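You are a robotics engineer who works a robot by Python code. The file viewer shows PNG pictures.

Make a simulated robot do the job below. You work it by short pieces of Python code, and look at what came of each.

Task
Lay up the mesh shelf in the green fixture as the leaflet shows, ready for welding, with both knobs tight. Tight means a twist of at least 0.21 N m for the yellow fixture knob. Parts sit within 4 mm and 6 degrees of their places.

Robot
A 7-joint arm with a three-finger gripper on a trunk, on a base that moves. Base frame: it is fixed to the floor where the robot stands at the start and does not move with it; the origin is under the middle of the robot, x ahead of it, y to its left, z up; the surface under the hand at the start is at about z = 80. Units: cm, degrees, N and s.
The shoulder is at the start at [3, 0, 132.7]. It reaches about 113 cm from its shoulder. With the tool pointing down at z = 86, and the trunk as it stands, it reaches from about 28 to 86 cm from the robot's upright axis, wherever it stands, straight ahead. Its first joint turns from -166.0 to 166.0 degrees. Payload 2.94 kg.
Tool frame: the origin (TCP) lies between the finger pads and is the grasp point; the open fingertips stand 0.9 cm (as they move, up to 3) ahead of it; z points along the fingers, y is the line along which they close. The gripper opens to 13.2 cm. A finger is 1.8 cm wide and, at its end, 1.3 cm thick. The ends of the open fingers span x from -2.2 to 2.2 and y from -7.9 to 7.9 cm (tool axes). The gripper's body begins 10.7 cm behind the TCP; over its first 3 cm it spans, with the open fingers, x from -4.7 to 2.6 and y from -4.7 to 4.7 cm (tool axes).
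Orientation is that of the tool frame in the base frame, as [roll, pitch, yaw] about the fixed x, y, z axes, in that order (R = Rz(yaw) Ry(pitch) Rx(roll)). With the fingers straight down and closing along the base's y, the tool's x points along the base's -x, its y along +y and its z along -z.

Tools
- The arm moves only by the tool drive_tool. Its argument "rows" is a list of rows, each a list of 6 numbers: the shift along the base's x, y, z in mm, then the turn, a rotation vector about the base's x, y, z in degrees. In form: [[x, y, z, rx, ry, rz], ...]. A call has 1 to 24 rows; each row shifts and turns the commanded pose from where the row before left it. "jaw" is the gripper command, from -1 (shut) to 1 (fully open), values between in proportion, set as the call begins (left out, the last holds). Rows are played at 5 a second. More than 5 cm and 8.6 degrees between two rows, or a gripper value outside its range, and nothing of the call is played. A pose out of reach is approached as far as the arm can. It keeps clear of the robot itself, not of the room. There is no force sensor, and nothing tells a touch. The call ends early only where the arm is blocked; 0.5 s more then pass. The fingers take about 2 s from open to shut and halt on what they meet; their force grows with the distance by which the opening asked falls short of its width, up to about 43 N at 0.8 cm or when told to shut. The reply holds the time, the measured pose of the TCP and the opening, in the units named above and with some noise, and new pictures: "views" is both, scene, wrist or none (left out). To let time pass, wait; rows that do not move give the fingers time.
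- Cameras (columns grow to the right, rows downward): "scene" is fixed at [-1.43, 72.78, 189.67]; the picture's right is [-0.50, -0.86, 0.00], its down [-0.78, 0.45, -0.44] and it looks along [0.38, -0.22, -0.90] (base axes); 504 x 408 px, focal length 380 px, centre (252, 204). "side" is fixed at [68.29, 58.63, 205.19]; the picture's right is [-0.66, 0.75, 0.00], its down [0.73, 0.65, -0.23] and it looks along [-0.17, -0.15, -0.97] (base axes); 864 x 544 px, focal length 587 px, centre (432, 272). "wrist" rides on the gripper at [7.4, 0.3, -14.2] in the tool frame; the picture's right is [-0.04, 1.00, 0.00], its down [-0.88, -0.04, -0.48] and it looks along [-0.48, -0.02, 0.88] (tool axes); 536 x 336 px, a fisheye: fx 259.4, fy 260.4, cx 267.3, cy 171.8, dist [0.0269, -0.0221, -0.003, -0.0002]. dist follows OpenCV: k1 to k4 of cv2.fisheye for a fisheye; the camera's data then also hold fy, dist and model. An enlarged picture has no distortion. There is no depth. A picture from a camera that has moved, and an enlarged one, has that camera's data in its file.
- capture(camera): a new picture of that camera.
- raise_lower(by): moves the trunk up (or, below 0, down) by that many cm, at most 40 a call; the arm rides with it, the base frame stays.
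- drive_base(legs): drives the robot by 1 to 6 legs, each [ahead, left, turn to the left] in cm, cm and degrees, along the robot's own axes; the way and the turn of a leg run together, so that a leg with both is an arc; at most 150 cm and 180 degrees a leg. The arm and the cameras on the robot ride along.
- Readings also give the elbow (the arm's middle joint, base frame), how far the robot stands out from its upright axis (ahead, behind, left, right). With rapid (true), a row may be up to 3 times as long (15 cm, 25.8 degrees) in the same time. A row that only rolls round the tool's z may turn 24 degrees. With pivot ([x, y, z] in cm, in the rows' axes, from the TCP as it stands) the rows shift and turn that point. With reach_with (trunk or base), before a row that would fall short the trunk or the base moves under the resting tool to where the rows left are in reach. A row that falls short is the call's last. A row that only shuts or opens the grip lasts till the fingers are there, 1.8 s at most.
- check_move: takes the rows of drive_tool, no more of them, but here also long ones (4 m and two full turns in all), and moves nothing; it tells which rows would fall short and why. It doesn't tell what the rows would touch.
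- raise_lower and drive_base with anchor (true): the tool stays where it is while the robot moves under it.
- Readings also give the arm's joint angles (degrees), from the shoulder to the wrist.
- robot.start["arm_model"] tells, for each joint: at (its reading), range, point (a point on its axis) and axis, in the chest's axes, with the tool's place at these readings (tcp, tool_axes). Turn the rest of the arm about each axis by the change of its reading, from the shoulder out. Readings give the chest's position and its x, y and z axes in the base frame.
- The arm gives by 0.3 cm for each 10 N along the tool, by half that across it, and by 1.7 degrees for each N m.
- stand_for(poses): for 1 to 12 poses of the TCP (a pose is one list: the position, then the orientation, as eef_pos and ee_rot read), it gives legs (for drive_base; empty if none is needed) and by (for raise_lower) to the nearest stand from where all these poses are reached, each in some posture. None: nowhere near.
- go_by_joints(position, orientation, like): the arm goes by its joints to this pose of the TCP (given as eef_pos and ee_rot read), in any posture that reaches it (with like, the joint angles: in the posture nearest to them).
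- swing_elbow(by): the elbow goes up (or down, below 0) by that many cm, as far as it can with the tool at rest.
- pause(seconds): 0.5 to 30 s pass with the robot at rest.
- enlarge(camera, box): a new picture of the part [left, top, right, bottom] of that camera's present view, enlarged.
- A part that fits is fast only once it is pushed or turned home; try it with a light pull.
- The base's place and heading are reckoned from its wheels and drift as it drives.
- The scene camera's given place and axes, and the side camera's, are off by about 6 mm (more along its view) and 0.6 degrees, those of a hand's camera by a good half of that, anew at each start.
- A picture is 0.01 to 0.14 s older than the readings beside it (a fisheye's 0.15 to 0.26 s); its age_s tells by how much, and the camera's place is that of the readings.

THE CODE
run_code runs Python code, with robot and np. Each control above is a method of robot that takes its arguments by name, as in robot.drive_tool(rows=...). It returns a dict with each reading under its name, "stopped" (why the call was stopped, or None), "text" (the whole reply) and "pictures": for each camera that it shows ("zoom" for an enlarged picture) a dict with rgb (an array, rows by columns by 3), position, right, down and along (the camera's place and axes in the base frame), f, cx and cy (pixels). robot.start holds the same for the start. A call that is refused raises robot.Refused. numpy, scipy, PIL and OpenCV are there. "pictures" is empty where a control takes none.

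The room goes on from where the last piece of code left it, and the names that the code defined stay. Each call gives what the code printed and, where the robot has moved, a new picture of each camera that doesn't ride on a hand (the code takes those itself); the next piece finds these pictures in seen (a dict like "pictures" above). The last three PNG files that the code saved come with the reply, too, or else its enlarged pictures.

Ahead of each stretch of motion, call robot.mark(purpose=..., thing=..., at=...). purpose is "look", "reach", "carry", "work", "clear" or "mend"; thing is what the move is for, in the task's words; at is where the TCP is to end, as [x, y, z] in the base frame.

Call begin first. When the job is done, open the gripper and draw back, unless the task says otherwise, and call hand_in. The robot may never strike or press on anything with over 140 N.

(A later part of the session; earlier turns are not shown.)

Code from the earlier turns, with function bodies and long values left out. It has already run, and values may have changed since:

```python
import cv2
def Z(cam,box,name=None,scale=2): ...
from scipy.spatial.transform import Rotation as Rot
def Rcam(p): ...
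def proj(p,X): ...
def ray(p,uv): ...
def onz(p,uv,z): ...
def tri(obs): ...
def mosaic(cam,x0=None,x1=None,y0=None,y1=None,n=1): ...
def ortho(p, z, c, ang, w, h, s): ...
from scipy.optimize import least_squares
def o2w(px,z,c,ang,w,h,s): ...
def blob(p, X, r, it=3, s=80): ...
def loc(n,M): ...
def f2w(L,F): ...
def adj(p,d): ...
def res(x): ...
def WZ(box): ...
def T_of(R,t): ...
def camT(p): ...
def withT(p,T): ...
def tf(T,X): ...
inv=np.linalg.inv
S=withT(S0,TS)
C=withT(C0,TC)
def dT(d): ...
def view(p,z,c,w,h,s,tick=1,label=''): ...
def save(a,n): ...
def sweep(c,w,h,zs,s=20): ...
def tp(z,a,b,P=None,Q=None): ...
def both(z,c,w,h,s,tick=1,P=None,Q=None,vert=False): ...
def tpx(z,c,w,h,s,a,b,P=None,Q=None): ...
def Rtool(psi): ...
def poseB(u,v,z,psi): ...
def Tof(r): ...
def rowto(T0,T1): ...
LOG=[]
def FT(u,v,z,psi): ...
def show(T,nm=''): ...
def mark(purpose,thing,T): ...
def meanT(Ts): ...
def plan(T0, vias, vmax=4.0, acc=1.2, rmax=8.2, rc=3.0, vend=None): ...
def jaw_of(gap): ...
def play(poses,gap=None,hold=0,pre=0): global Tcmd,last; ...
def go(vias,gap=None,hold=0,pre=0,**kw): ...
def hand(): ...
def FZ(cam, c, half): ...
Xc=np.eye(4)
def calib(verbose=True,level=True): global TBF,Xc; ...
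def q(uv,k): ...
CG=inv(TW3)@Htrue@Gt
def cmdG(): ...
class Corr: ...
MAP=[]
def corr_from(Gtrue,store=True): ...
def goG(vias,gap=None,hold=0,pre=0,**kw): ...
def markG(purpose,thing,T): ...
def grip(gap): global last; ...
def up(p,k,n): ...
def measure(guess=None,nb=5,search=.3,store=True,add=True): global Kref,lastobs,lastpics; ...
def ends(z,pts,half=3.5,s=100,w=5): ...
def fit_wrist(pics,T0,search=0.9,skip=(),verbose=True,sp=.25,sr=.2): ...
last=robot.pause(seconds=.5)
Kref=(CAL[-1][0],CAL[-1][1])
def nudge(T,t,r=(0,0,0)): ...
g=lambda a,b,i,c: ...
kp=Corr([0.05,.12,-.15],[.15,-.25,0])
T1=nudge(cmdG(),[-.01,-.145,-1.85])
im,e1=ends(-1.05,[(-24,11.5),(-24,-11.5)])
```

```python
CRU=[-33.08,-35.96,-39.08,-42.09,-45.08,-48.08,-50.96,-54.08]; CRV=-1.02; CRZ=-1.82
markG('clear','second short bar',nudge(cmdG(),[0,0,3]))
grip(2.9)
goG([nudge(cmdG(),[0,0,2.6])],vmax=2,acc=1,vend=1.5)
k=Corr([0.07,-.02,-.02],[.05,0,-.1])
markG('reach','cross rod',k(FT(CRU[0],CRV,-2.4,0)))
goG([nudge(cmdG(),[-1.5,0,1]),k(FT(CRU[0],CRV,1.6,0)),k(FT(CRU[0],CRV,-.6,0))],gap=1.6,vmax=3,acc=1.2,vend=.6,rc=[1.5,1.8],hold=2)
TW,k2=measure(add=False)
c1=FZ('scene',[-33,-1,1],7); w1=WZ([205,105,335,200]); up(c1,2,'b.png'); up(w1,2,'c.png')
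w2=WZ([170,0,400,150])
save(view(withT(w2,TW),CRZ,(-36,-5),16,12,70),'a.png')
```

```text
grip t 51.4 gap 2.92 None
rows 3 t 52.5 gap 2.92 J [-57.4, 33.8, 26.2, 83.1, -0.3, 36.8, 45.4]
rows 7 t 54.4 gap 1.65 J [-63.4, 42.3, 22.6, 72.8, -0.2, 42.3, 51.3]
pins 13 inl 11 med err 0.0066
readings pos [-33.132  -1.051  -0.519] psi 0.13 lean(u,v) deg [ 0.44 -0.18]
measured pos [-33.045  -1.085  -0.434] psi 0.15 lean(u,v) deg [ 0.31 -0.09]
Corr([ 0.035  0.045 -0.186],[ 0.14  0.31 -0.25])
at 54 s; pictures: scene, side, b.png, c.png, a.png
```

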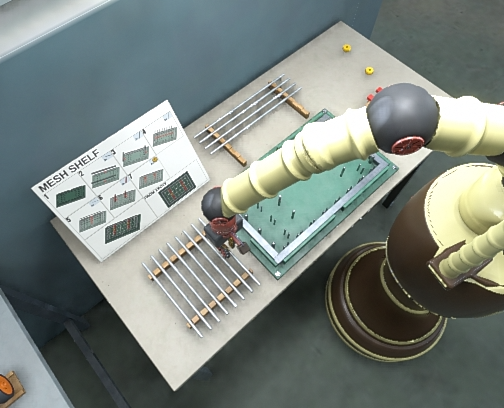

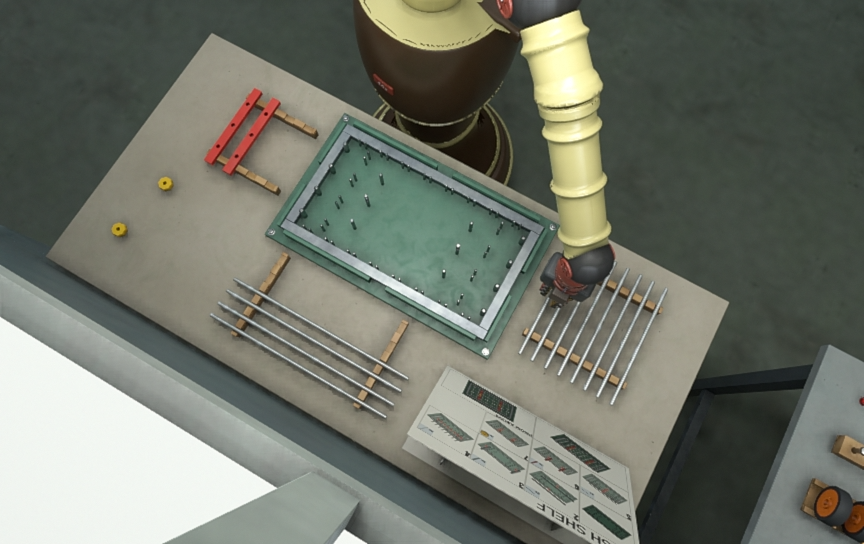

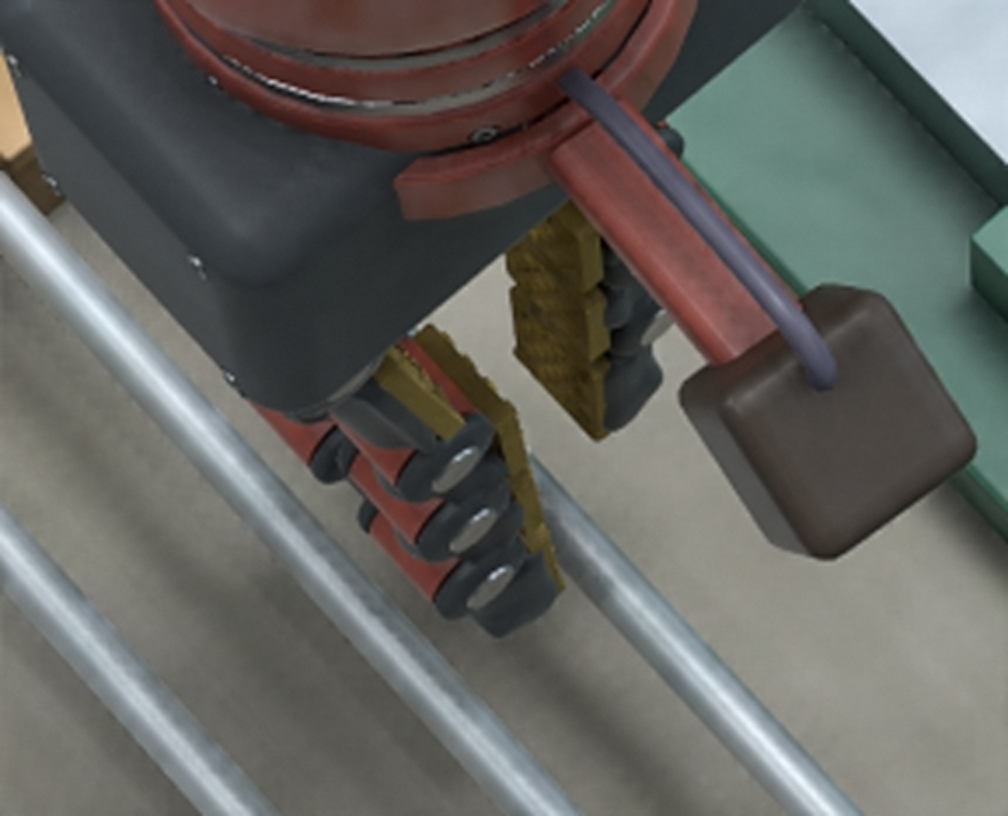

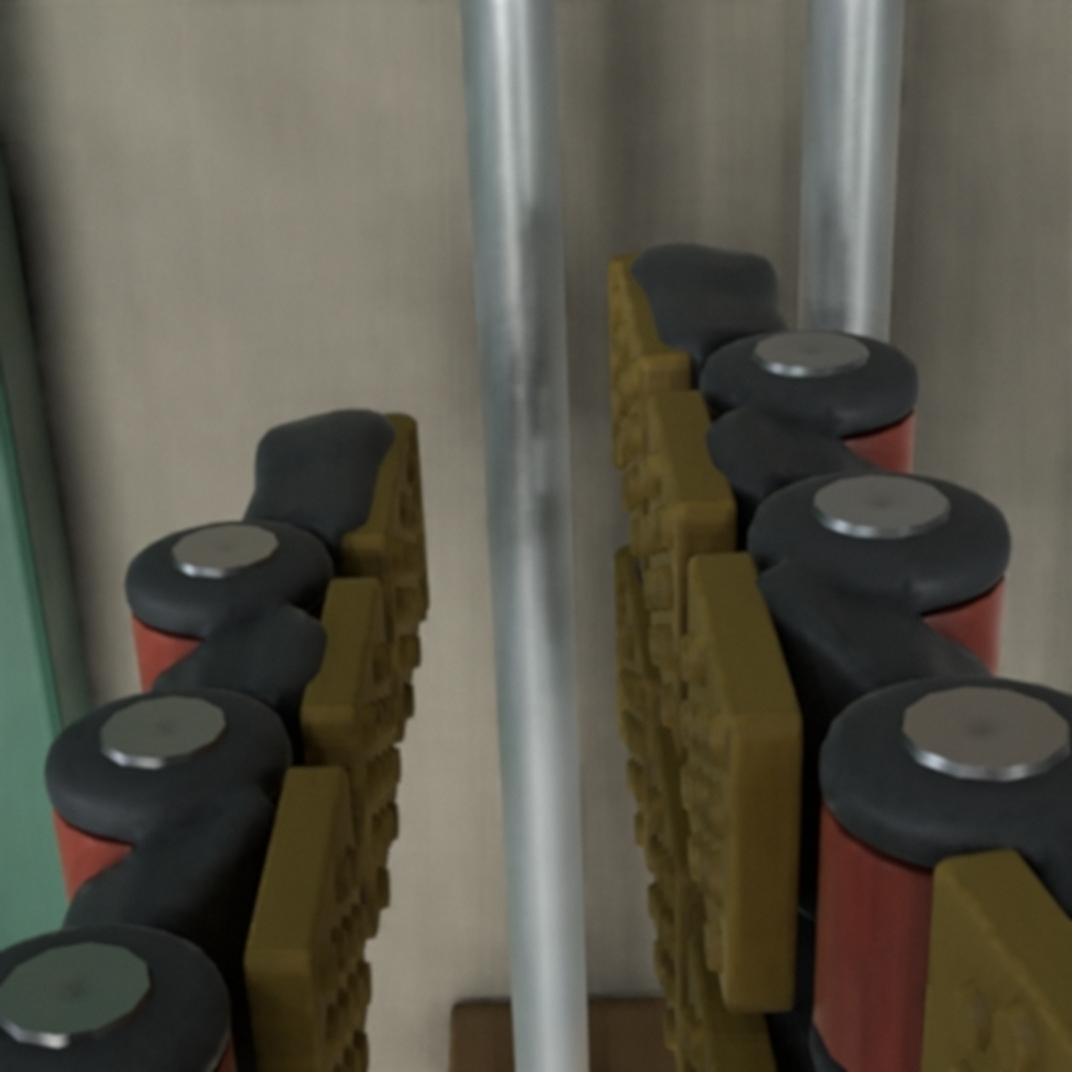

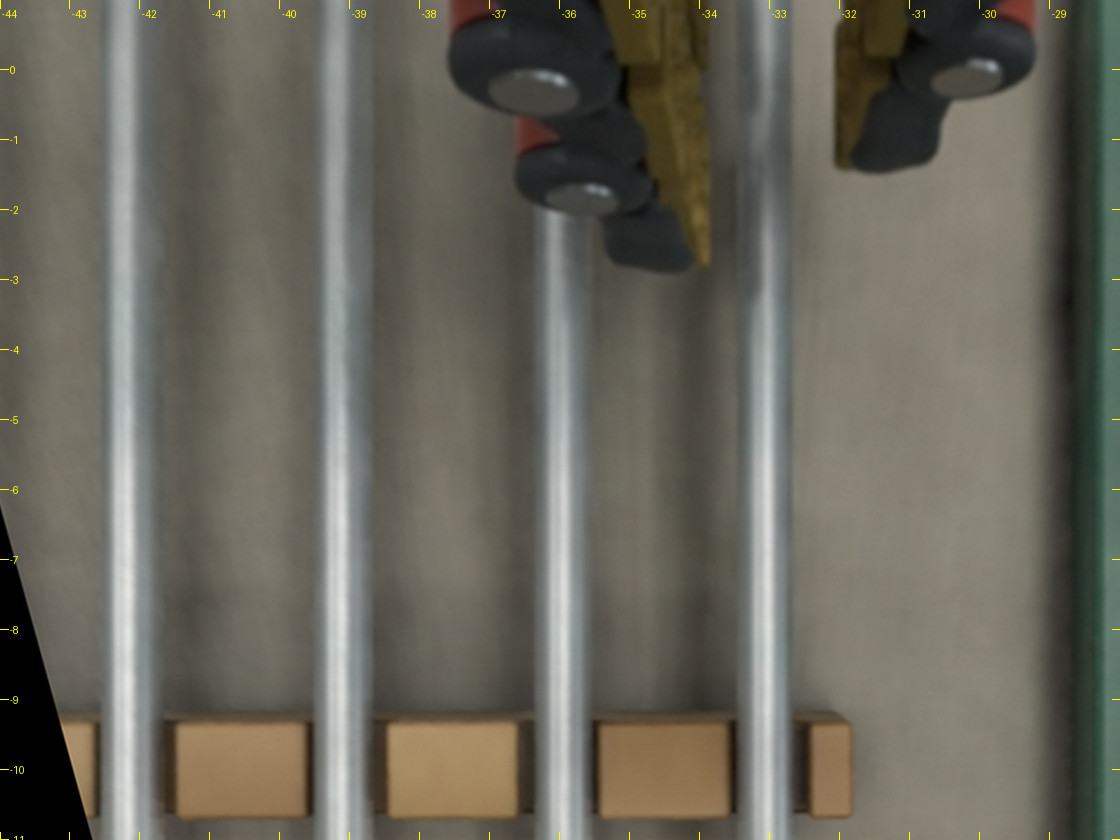

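```python
def blocks(p,z,c,w,h,s=50):
    im=ortho(p,z,c,0,w,h,s).astype(np.float32); im=cv2.GaussianBlur(im,(0,0),1)
    o=im[...,0]-im[...,2]; R=im[...,0]
    m0=(o>0.22*R)&(R>60)&(im[...,1]<0.88*R)&(im[...,1]>0.6*R)&(im[...,2]>0.33*R)
    if m0.sum()<200: return np.zeros((0,3))
    m=m0&(R>0.72*np.percentile(R[m0],85))
    m=cv2.morphologyEx(m.astype(np.uint8),cv2.MORPH_OPEN,np.ones((9,9),np.uint8))
    n,lab,st,cen=cv2.connectedComponentsWithStats(m); out=[]
    for i in range(1,n):
        x,y,ww,hh,a=st[i]
        if x>2 and y>2 and x+ww<m.shape[1]-2 and y+hh<m.shape[0]-2 and a>0.85*ww*hh and 1.2*s<min(ww,hh) and max(ww,hh)<2.3*s and a>2.2*s*s:
            out.append(o2w(cen[i],z,c,0,w,h,s))
    return np.array(out).reshape(-1,3)
BL=[]
for c,w,h in (((-43.5,-10),25,4),((-43.5,8),25,4),((-9.7,30),4,20),((21.2,30),4,20)):
    a=blocks(S,-1.85,c,w,h); b=blocks(C,-1.85,c,w,h)
    for x in a:
        X=None
        if len(b):
            j=np.linalg.norm(b-x,axis=1).argmin()
            if np.linalg.norm(b[j]-x)<.5: X=tp(-1.85,x,b[j])
        print(x,X); BL.append(x)
BL=np.array(BL)
print(blocks(withT(w2,TW),-1.85,(-36,-10),16,4))
wG=withT(w1,inv(CG))
def onx(p,uv,x): d=ray(p,uv); return p['position']+d*(x-p['position'][0])/d[0]
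for uv,x in (((316,418),.9),((412,418),.9),((715,250),2.2),((612,260),2.2)): print(onx(wG,q(uv,2),x))
```

```text
[-49.553 -10.038  -1.85 ] (array([-49.529, -10.012,  -1.767]), 0.006)
[-43.548 -10.023  -1.85 ] None
[-37.536 -10.027  -1.85 ] None
[-52.56  -10.035  -1.85 ] (array([-52.531, -10.001,  -1.748]), 0.005)
[-46.55  -10.025  -1.85 ] (array([-46.53 ,  -9.997,  -1.764]), 0.004)
[-40.541 -10.024  -1.85 ] (array([-40.523,  -9.998,  -1.768]), 0.007)
[-34.528 -10.046  -1.85 ] (array([-34.518, -10.021,  -1.773]), 0.003)
[-46.546   7.988  -1.85 ] (array([-46.528,   7.997,  -1.79 ]), 0.007)
[-40.543   7.976  -1.85 ] (array([-40.527,   7.987,  -1.782]), 0.007)
[-52.559   7.97   -1.85 ] (array([-52.535,   7.981,  -1.781]), 0.008)
[-49.552   7.959  -1.85 ] (array([-49.533,   7.97 ,  -1.784]), 0.006)
[-43.545   7.968  -1.85 ] (array([-43.53 ,   7.98 ,  -1.782]), 0.004)
[-37.535   7.969  -1.85 ] (array([-37.521,   7.981,  -1.78 ]), 0.005)
[-34.526   7.965  -1.85 ] (array([-34.517,   7.981,  -1.768]), 0.002)
[-8.987 36.103 -1.85 ] (array([-8.998, 36.107, -1.832]), 0.01)
[-8.996 33.097 -1.85 ] (array([-9.004, 33.098, -1.807]), 0.003)
[-8.979 30.103 -1.85 ] (array([-8.988, 30.107, -1.82 ]), 0.006)
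[-9.006 27.087 -1.85 ] None
[21.042 36.104 -1.85 ] (array([21.029, 36.102, -1.812]), 0.001)
[21.033 33.101 -1.85 ] (array([21.009, 33.104, -1.804]), 0.007)
[21.022 30.099 -1.85 ] (array([21.003, 30.101, -1.798]), 0.001)
[21.032 27.084 -1.85 ] None
[20.996 22.599 -1.85 ] None
[[-40.58  -10.002  -1.85 ]
 [-37.545  -9.998  -1.85 ]
 [-34.525 -10.03   -1.85 ]]
[ 0.9   -1.703 -0.043]
[ 0.9   -0.891 -0.139]
[ 2.2   1.64 -0.08]
[ 2.2    0.803 -0.225]
at 54 s; pictures: none, as the robot has not moved
```

```python
BLK=np.array([[-34.52-3.003*i,v,-1.8] for i in range(7) for v in(-10.01,7.98)]+[[u,27.1+3*j,-1.82] for j in range(4) for u in(-9.0,21.01)])
def measure_rack(store=True):
    global Kref
    K,p=hand(); T0=Kref[1]@inv(Kref[0]@Xc)@K@Xc
    uv=proj(withT(p,T0),BLK); d=BLK-T0[:3,3]; el=-d[:,2]/np.linalg.norm(d,axis=1)
    ok=[i for i in range(len(BLK)) if el[i]>.7 and 12<uv[i,0]<524 and 12<uv[i,1]<110]
    obs=[]
    if ok:
        xs=uv[ok,0]; lo=max(xs.min()-28,0); hi=min(xs.max()+28,536); n=int(np.ceil((hi-lo)/130)); w=(hi-lo)/n
        y1=int(uv[ok,1].max()+25); y0=int(max(uv[ok,1].min()-25,0))
        for j in range(n):
            pz=WZ([int(max(lo+j*w-22,0)),y0,int(min(lo+(j+1)*w+22,536)),y1]); c=BLK[ok].mean(0); ext=np.ptp(BLK[ok],axis=0)+4
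            for x in blocks(withT(pz,T0),-1.81,c[:2],ext[0],ext[1]):
                i=np.linalg.norm(BLK-x,axis=1).argmin()
                if np.linalg.norm(BLK[i]-x)<.7: obs.append((pz,i,proj(withT(pz,T0),x)))
    g0=CG[:3,3]
    def rs(d):
        T1=T0@dT(d)
        pr=np.r_[(tf(T1,g0)-tf(T0,g0))/.2,np.degrees(Rot.from_matrix(T1[:3,:3]@T0[:3,:3].T).as_rotvec())/.15]
        return np.concatenate([(onz(withT(p,T1),u2,BLK[i,2])-BLK[i])[:2]/0.015 for p,i,u2 in obs]+[pr])
    s=least_squares(rs,np.zeros(6)); T=T0@dT(s.x)
    print('blocks',len(obs),'rms',(np.sqrt(np.mean(s.fun[:-6]**2))*.015).round(3) if obs else None)
    G=T@CG; show(T0@CG,'readings'); show(G,'measured'); k=corr_from(G,store); print(k); Kref=(K,T)
    return T,k
TW,k3=measure_rack()
```

```text
blocks 7 rms 0.01
readings pos [-33.045  -1.085  -0.434] psi 0.15 lean(u,v) deg [ 0.31 -0.09]
measured pos [-33.069  -1.099  -0.551] psi 0.20 lean(u,v) deg [ 0.32 -0.08]
Corr([ 0.059  0.059 -0.069],[ 0.13  0.32 -0.3 ])
at 54 s; pictures: 328_zoom.png, 329_zoom.png
```

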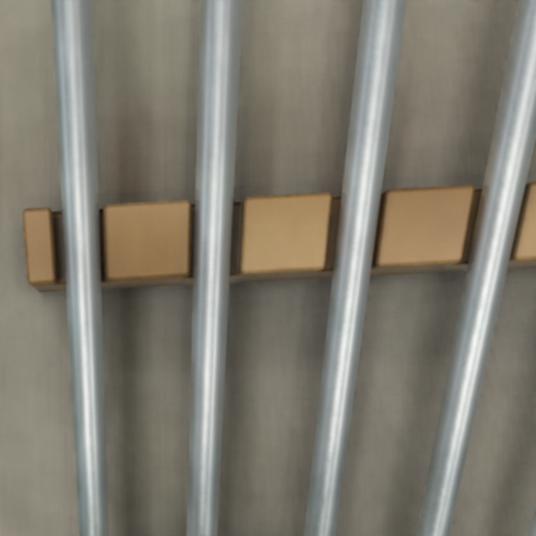

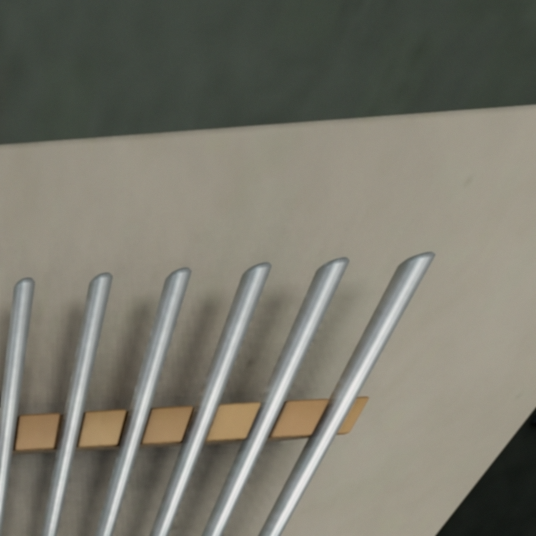

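```python
def rodview(z,pts,tgt=None,w=4,s=90):
    rows=[];out=[]
    for c in pts:
        a=FZ('side',[c[0],c[1],z],4.5); b=FZ('scene',[c[0],c[1],z],3.8); out.append((a,b))
        ims=[]
        for p in (a,b):
            im=view(p,z,c,w,w,s,1).copy()
            if tgt is not None:
                u0,u1,v0,v1=tgt; n=im.shape[0]
                f=lambda u,v:(int(round((u-c[0])*s+(n-1)/2)),int(round(-(v-c[1])*s+(n-1)/2)))
                cv2.rectangle(im,f(u0,v1),f(u1,v0),(255,0,0),1)
            ims.append(im)
        rows.append(np.hstack(ims))
    return np.hstack(rows),out
k=Corr([.055,.055,-.1],[.1,.2,-.2])
goG([k(FT(CRU[0],CRV,-2.57,0))],vmax=1.2,acc=.6,vend=.5)
grip(0)
TW,k3=measure_rack(); Gg=TW@CG
w1=WZ([205,105,335,200]); up(w1,1.5,'c.png')
```

```text
rows 4 t 55.6 gap 1.65 J [-63.3, 43.9, 23.1, 72.0, -0.2, 40.5, 51.2]
grip t 56.8 gap 0.75 None
blocks 4 rms 0.003
readings pos [-33.183  -1.061  -2.654] psi -0.29 lean(u,v) deg [-0.05  0.08]
measured pos [-33.11   -0.959  -2.669] psi -0.33 lean(u,v) deg [-0.04  0.08]
Corr([ 0.085 -0.006 -0.001],[0.02 0.16 0.13])
at 57 s; pictures: scene, side, c.png
```

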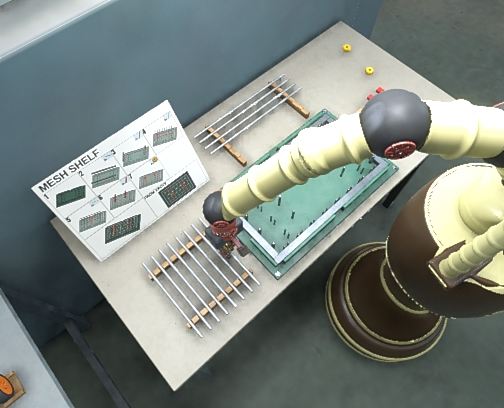

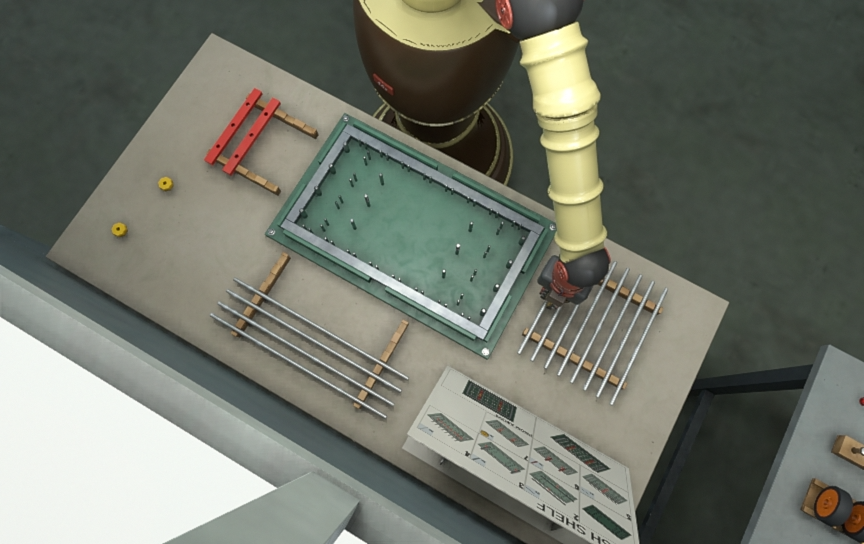

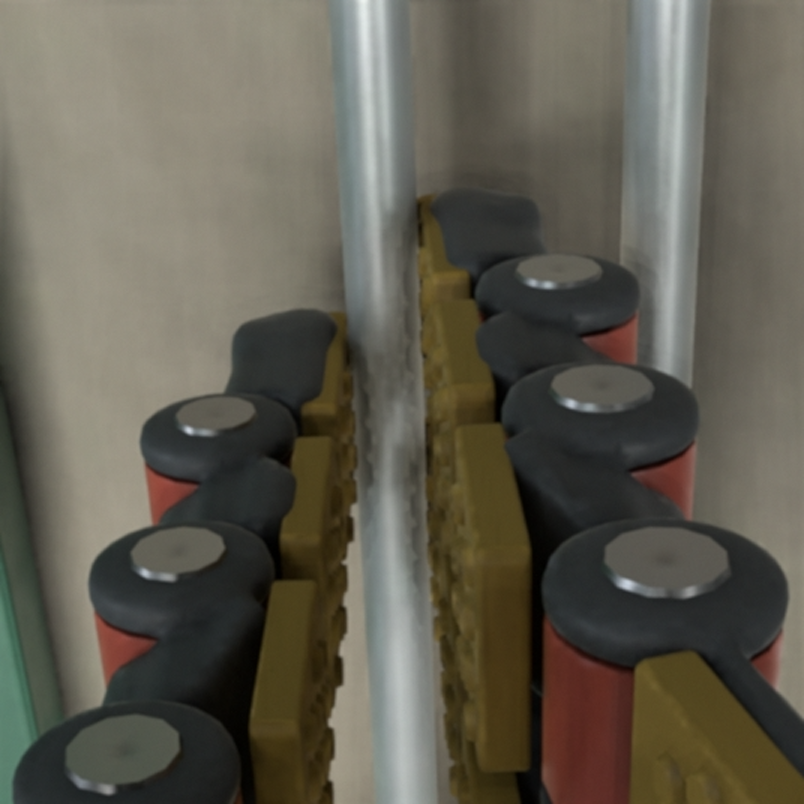

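```python
SLOT=[(i-3.5)*5.6 for i in range(8)]
def carry_cross(us,dv,kp,zh=0.05):
    markG('carry','cross rod',kp(FT(us,dv,-1.5,0)))
    goG([nudge(cmdG(),[0,0,7.3]),kp(FT(us,dv,4.7,0)),kp(FT(us,dv,zh,0))],vmax=4.8,acc=1.1,vend=.6,rc=[4,2.6],hold=2)
kp=Corr([0,.0,-.2],[0,-.15,0])
carry_cross(SLOT[7],Gg[1,3]-CRV,kp)
TW,k2=measure(add=False)
us=SLOT[7]
im,e1=rodview(0.9,[(us,13),(us,-13)],(us-.4,us+.4,-14,14)); save(im,'a.png')
```

```text
rows 19 t 61.2 gap 0.75 J [-13.4, 13.8, 38.3, 108.0, -0.5, 19.5, 1.7]
pins 6 inl 6 med err 0.0067
readings pos [19.471 -0.02  -0.265] psi 0.09 lean(u,v) deg [0.16 0.2 ]
measured pos [19.578 -0.025  0.045] psi 0.18 lean(u,v) deg [0.1  0.24]
Corr([ 0.022  0.086 -0.195],[-0.23 -0.05 -0.19])
at 61 s; pictures: scene, side, a.png
```

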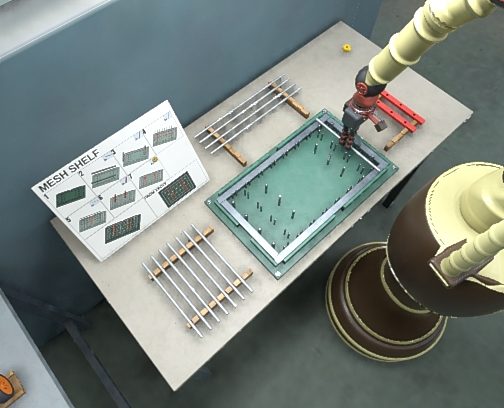

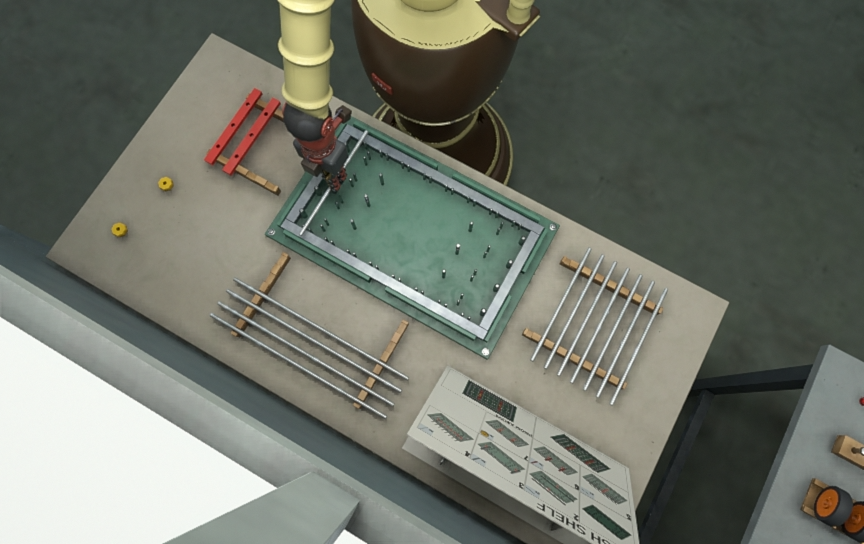

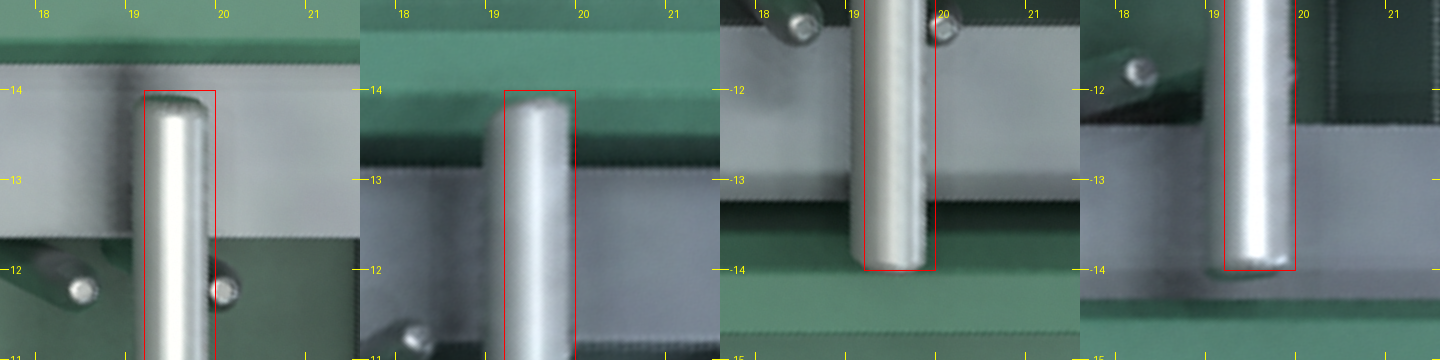

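```python
def lay(d,r=(0,0,0),thing='cross rod',gap=1.6):
    T1=nudge(cmdG(),d,r); markG('carry',thing,T1)
    goG([nudge(T1,[0,0,-d[2]*.7]),T1],vmax=.8,acc=.4,vend=.35,rc=.3)
    markG('clear',thing,nudge(T1,[0,0,3])); grip(gap)
kr=Corr([.07,.02,-.05],[.05,.2,-.1])
def fetch_cross(i,dv,zup=4.6):
    global kr,Gg
    markG('reach','cross rod',kr(FT(CRU[i],CRV+dv,-2.6,0)))
    c=cmdG()
    goG([nudge(c,[0,0,zup-c[2,3]]),kr(FT(CRU[i],CRV+dv,zup,0)),kr(FT(CRU[i],CRV+dv,-.6,0))],vmax=4.8,acc=1.3,vend=.7,rc=[2.5,3],hold=1)
    TW,k=measure_rack()
    assert np.abs(k.t-kr.t).max()<.35
    kr=Corr(k.t*.7+kr.t*.3,k.r*.4+kr.r*.6)
    goG([kr(FT(CRU[i],CRV+dv,-2.58,0))],vmax=1.2,acc=.6,vend=.5)
    grip(0); assert .6<last['finger_gap']<.95
    TW,k=measure_rack(); Gg=TW@CG
def placed(us):
    im,_=rodview(-.65,[(us,13),(us,-13)],(us-.4,us+.4,-13.9,13.9)); return im
def hoverview(us):
    im,_=rodview(.85,[(us,13),(us,-13)],(us-.4,us+.4,-13.9,13.9)); return im
lay([.09,.04,-1.5],[0,0,.1])
save(placed(SLOT[7]),'a.png')
```

```text
rows 4 t 62.1 gap 0.75 J [-13.2, 15.3, 39.1, 107.1, -0.4, 18.3, 1.4]
grip t 63.2 gap 1.55 None
at 63 s; pictures: scene, side, a.png
```

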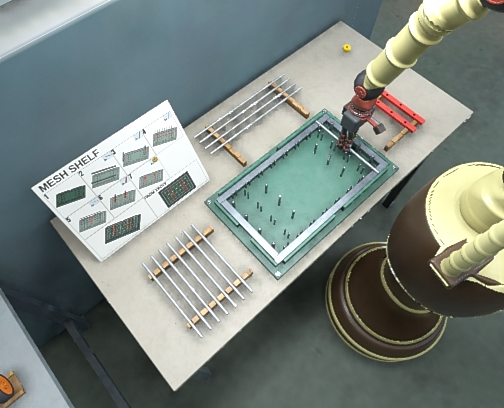

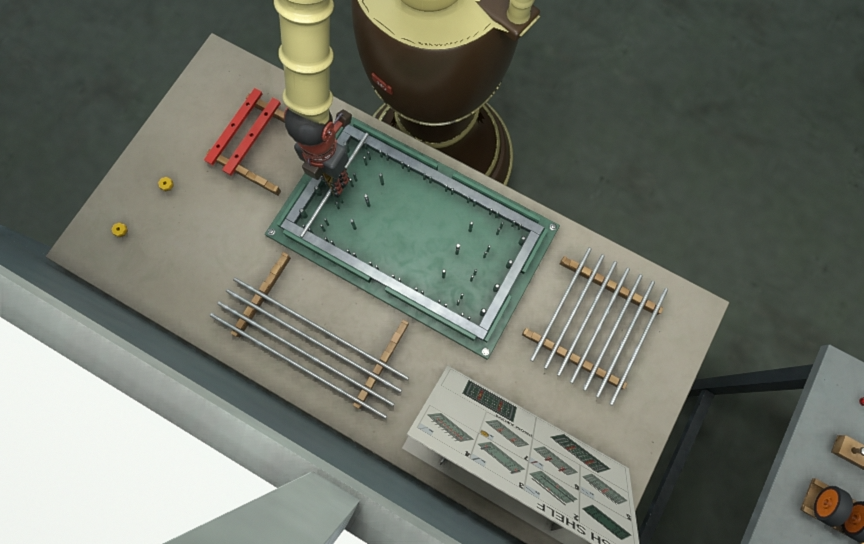

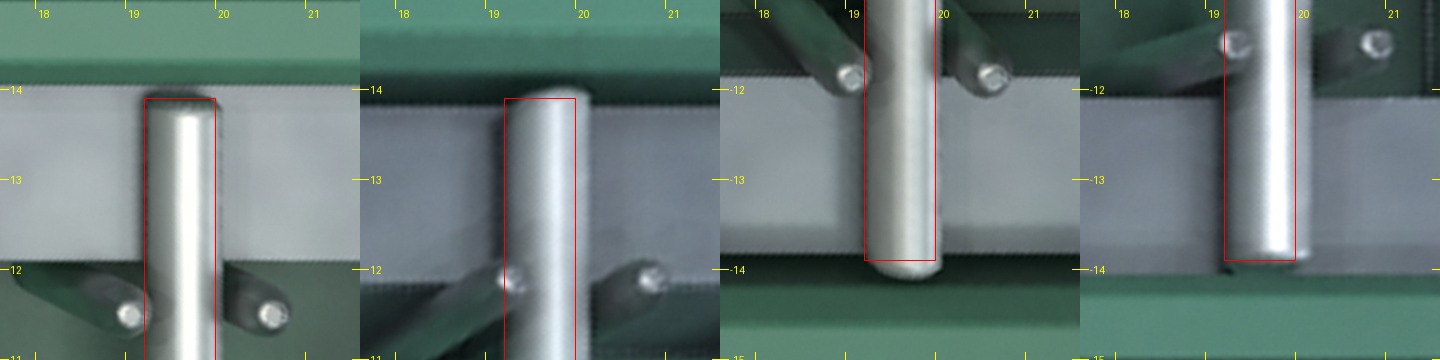

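```python
fetch_cross(1,-3)
kp=Corr([0.04,.05,-.18],[0,-.1,0])
us=SLOT[6]; carry_cross(us,Gg[1,3]-CRV,kp)
TW,k2=measure(add=False)
save(hoverview(us),'a.png'); up(FZ('scene',[us,-3,2],6),1.6,'b.png')
```

```text
rows 19 t 67.3 gap 1.55 J [-66.7, 41.8, 24.5, 70.6, -0.1, 42.6, 54.6]
blocks 7 rms 0.006
readings pos [-35.836  -4.025  -0.138] psi 0.23 lean(u,v) deg [-0.27  0.37]
measured pos [-35.911  -3.961  -0.114] psi 0.12 lean(u,v) deg [-0.21  0.37]
Corr([ 0.021 -0.039 -0.536],[-0.32 -0.01 -0.22])
Traceback (most recent call last):
  File "code47", line 2, in <module>
    fetch_cross(1,-3)
    ~~~~~~~~~~~^^^^^^
  File "code46", line 13, in fetch_cross
    assert np.abs(k.t-kr.t).max()<.35
           ^^^^^^^^^^^^^^^^^^^^^^^^^^
AssertionError
at 67 s; pictures: scene, side, 358_zoom.png, 359_zoom.png, 360_zoom.png
```

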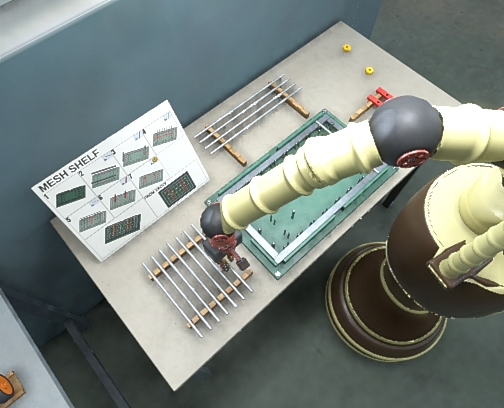

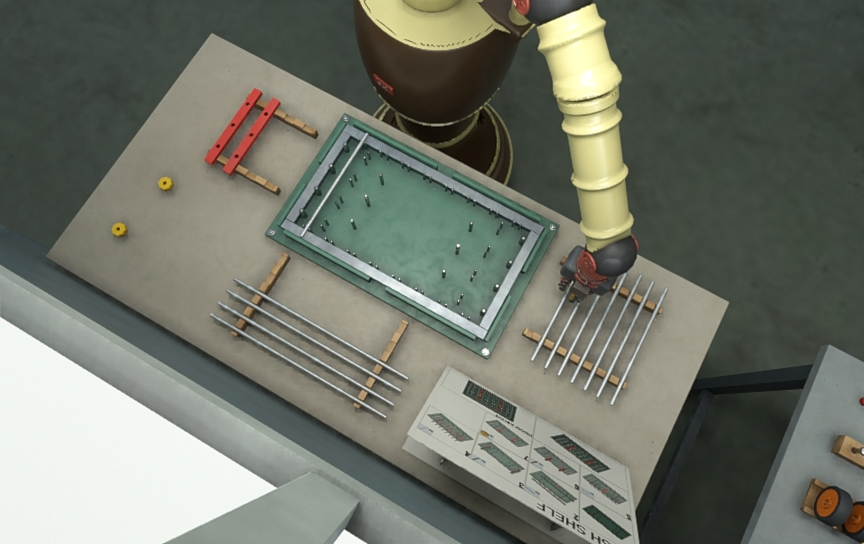

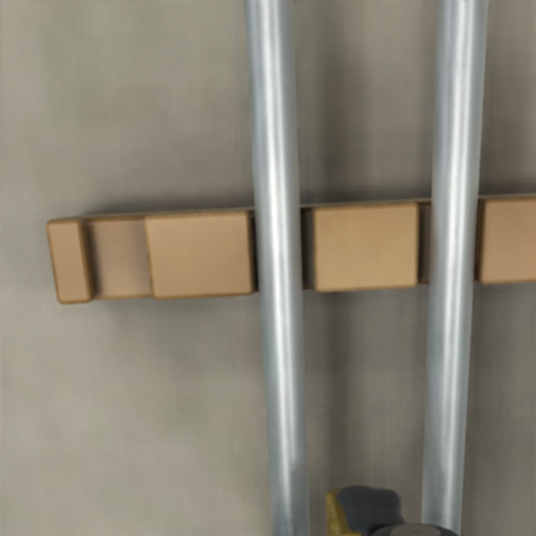

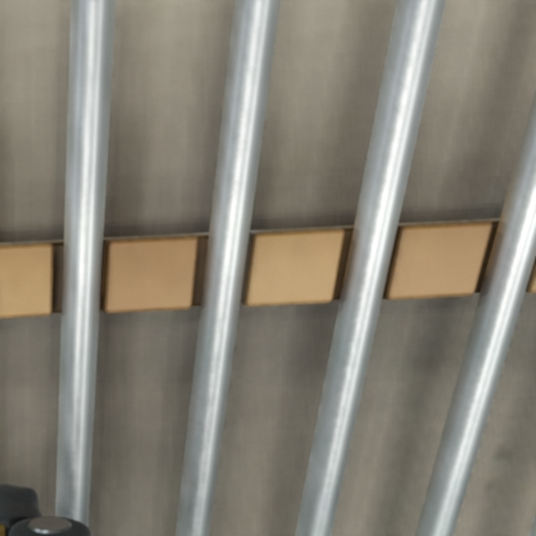

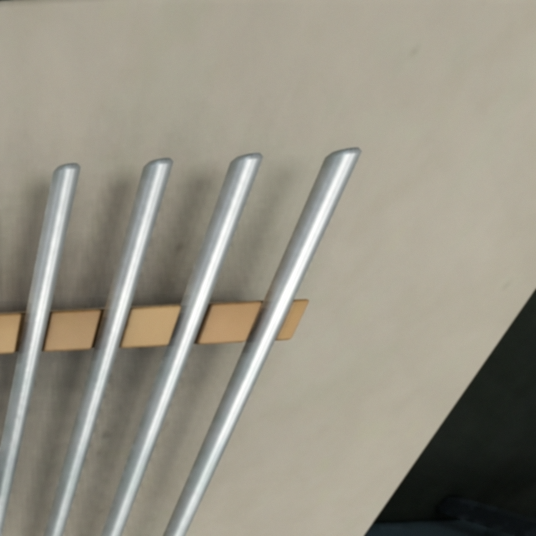

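```python
print(LOG[-1]); last=robot.pause(seconds=.5); print(last['text']); MAP.pop(); TW,k=measure_rack()
```

```text
time: 67.3
eef_pos: [30.45, 63.55, 86.99]
ee_rot: [179.9, 0.3, -167.9]
finger_gap: 1.55
joint angles: [-66.7, 41.8, 24.5, 70.6, -0.1, 42.6, 54.6]
elbow: [17.77, 34.02, 141.5]
joints allow a turn about the tool's z of: [110.0, -220.0]
trunk travel left (down, up): [-26.1, 27.9]
robot x, y, heading: [-0.21, 0.53, -0.1]
stands out: [36.3, 27.0, 69.9, 27.0]
chest position: [0.31, 0.74, 119.61]
chest axes: [[1.0, 0.0001, -0.0029], [-0.0001, 1.0, -0.0064], [0.0029, 0.0064, 1.0]]
time: 67.8
eef_pos: [30.46, 63.54, 87.02]
ee_rot: [179.9, 0.3, -167.9]
finger_gap: 1.55
joint angles: [-66.7, 42.6, 22.6, 71.9, -0.1, 42.2, 54.6]
elbow: [17.97, 34.23, 141.89]
trunk travel left (down, up): [-26.1, 27.9]
robot x, y, heading: [-0.21, 0.53, -0.1]
stands out: [36.2, 27.0, 69.9, 27.0]
chest position: [0.31, 0.73, 119.61]
chest axes: [[1.0, 0.0, -0.0029], [0.0, 1.0, -0.0063], [0.0029, 0.0063, 1.0]]
blocks 7 rms 0.005
readings pos [-35.905  -3.96   -0.083] psi 0.13 lean(u,v) deg [-0.22  0.38]
measured pos [-35.947  -3.898  -0.399] psi 0.08 lean(u,v) deg [-0.14  0.4 ]
Corr([ 0.057 -0.102 -0.251],[-0.35  0.06 -0.18])
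at 68 s; pictures: scene, side, 364_zoom.png, 365_zoom.png, 366_zoom.png
```

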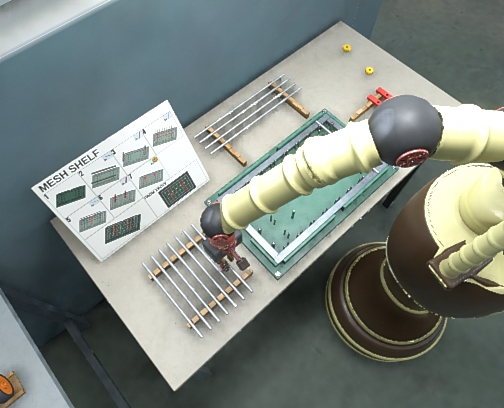

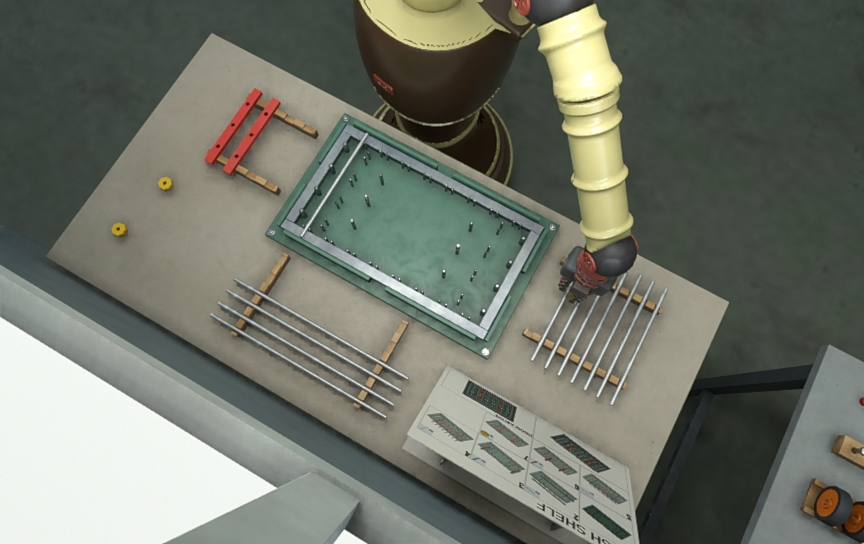

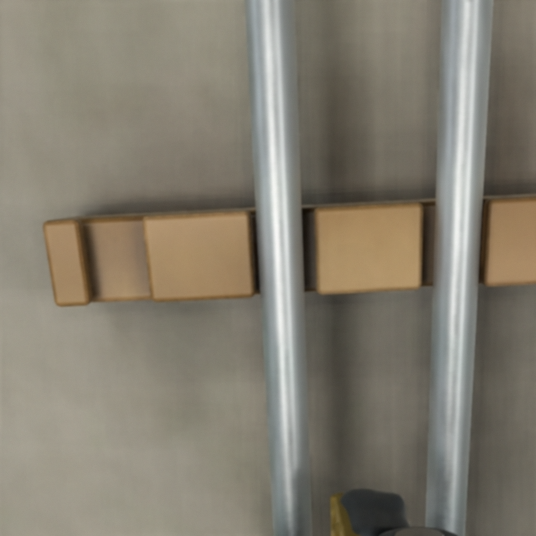

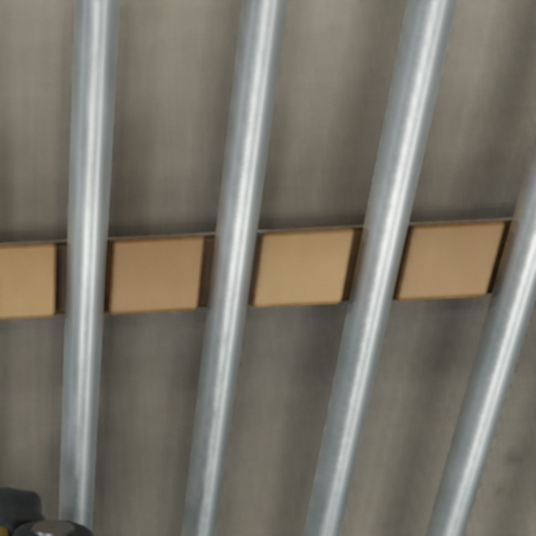

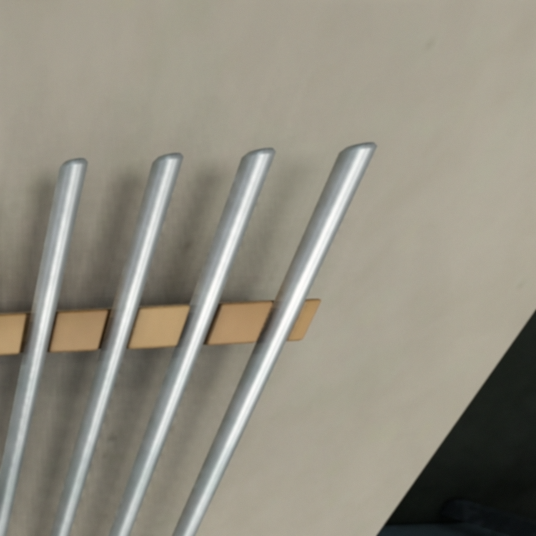

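```python
def grab_cross(i,dv):
    global Gg
    goG([kr(FT(CRU[i],CRV+dv,-2.58,0))],vmax=1.2,acc=.6,vend=.5)
    grip(0); assert .6<last['finger_gap']<.95
    TW,k=measure_rack(); Gg=TW@CG
def fetch_cross(i,dv,zup=4.6):
    global kr
    markG('reach','cross rod',kr(FT(CRU[i],CRV+dv,-2.6,0)))
    c=cmdG()
    goG([nudge(c,[0,0,zup-c[2,3]]),kr(FT(CRU[i],CRV+dv,zup,0)),kr(FT(CRU[i],CRV+dv,-.6,0))],vmax=4.8,acc=1.3,vend=.65,rc=[2.2,3],hold=2)
    TW,k=measure_rack()
    assert np.abs(k.t-kr.t).max()<.35
    w=np.array([.7,.6,.3]); kr=Corr(k.t*w+kr.t*(1-w),k.r*.3+kr.r*.7)
    grab_cross(i,dv)
kr=Corr([.06,-.06,-.1],[-.1,.1,-.1])
grab_cross(1,-3)
kp=Corr([0.04,.05,-.18],[0,-.1,0])
us=SLOT[6]; carry_cross(us,Gg[1,3]-CRV,kp)
TW,k2=measure(add=False)
save(hoverview(us),'a.png'); up(FZ('scene',[us,-3,2],6),1.6,'b.png')
```

```text
rows 4 t 69.0 gap 1.55 J [-66.8, 44.2, 23.2, 71.2, -0.1, 40.7, 54.7]
grip t 70.1 gap 0.79 None
blocks 6 rms 0.005
readings pos [-35.884  -4.1    -2.583] psi 0.12 lean(u,v) deg [-0.08  0.22]
measured pos [-35.932  -4.055  -2.547] psi 0.08 lean(u,v) deg [-0.11  0.21]
Corr([ 0.032 -0.025 -0.133],[-0.31 -0.01 -0.18])
rows 19 t 74.4 gap 0.79 J [-21.0, 11.2, 39.8, 111.0, 0.0, 17.8, 8.8]
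pins 15 inl 14 med err 0.0064
readings pos [13.988 -2.905 -0.016] psi 0.01 lean(u,v) deg [0.06 0.1 ]
measured pos [13.973 -3.066  0.01 ] psi 0.17 lean(u,v) deg [-0.03  0.07]
Corr([ 0.067  0.081 -0.14 ],[-0.07 -0.13 -0.17])
at 74 s; pictures: scene, side, a.png, b.png
```

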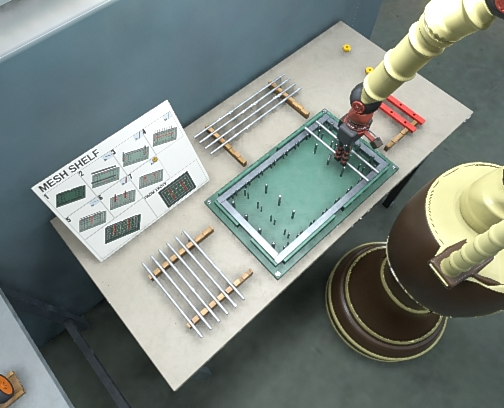

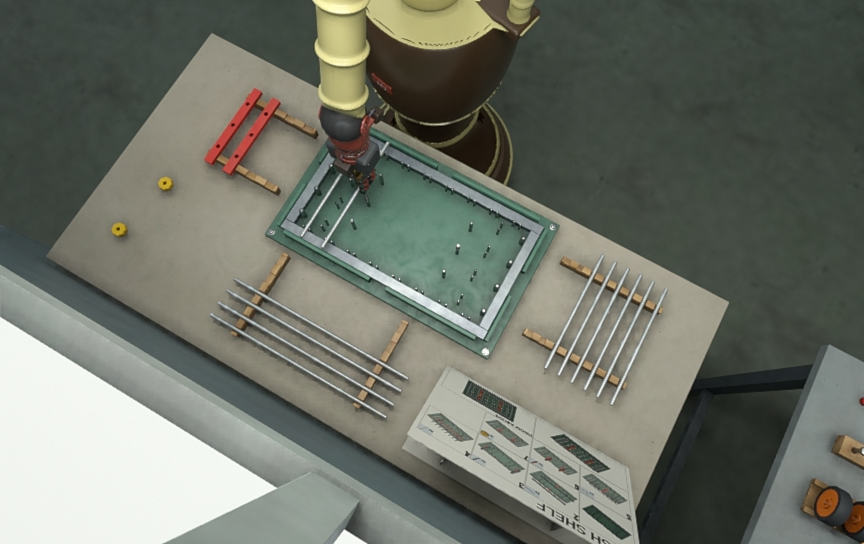

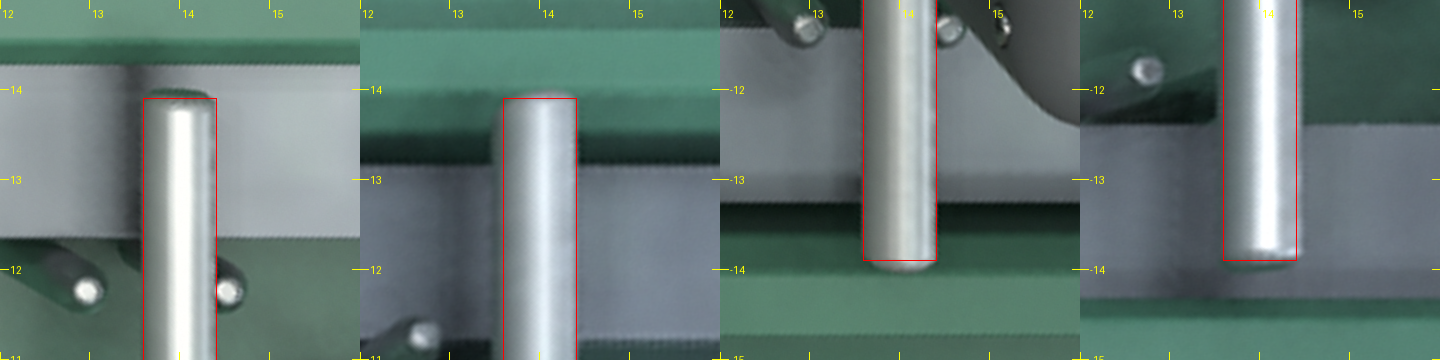

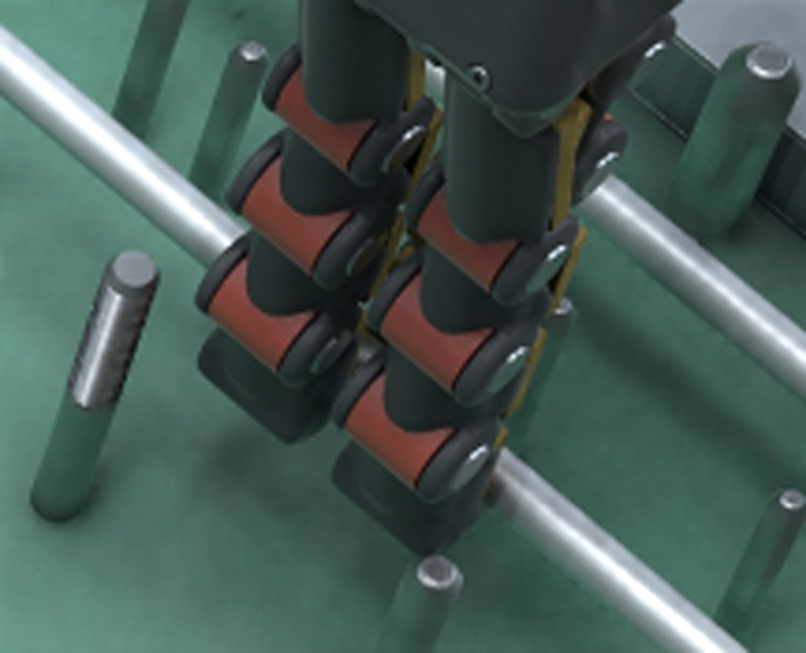

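```python
lay([0,0,-1.44])
save(placed(SLOT[6]),'b.png')
fetch_cross(2,-3)
kp=Corr([0.06,.07,-.14],[-.05,-.1,-.05])
us=SLOT[5]; carry_cross(us,Gg[1,3]-CRV,kp)
TW,k2=measure(add=False)
save(hoverview(us),'a.png')
```

```text
rows 4 t 75.9 gap 0.79 J [-20.9, 12.8, 40.7, 110.0, 0.0, 16.3, 8.8]
grip t 76.7 gap 1.57 None
rows 19 t 81.2 gap 1.57 J [-68.1, 45.9, 22.4, 65.5, -0.1, 45.8, 56.0]
blocks 6 rms 0.005
readings pos [-39.177  -4.144  -0.615] psi 0.14 lean(u,v) deg [-0.03  0.09]
measured pos [-39.139  -3.911  -0.81 ] psi 0.06 lean(u,v) deg [0.  0.1]
Corr([ 0.119 -0.169  0.11 ],[-0.2   0.1  -0.16])
rows 4 t 83.1 gap 1.57 J [-68.2, 47.3, 22.6, 65.2, -0.1, 44.5, 56.1]
grip t 84.0 gap 0.75 None
blocks 6 rms 0.004
readings pos [-39.135  -4.012  -2.675] psi 0.15 lean(u,v) deg [0.08 0.05]
measured pos [-39.054  -4.054  -2.488] psi 0.09 lean(u,v) deg [0.04 0.04]
Corr([ 0.075 -0.091 -0.129],[-0.17  0.14 -0.21])
rows 18 t 88.1 gap 0.75 J [-28.3, 12.6, 38.9, 109.4, -0.1, 19.0, 16.3]
pins 18 inl 18 med err 0.0081
readings pos [ 8.557 -3.054  0.063] psi -0.08 lean(u,v) deg [-0.09 -0.04]
measured pos [ 8.403 -2.991  0.015] psi 0.17 lean(u,v) deg [ 0.16 -0.06]
Corr([ 0.057  0.027 -0.105],[ 0.01  0.06 -0.22])
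at 88 s; pictures: scene, side, b.png, a.png
```

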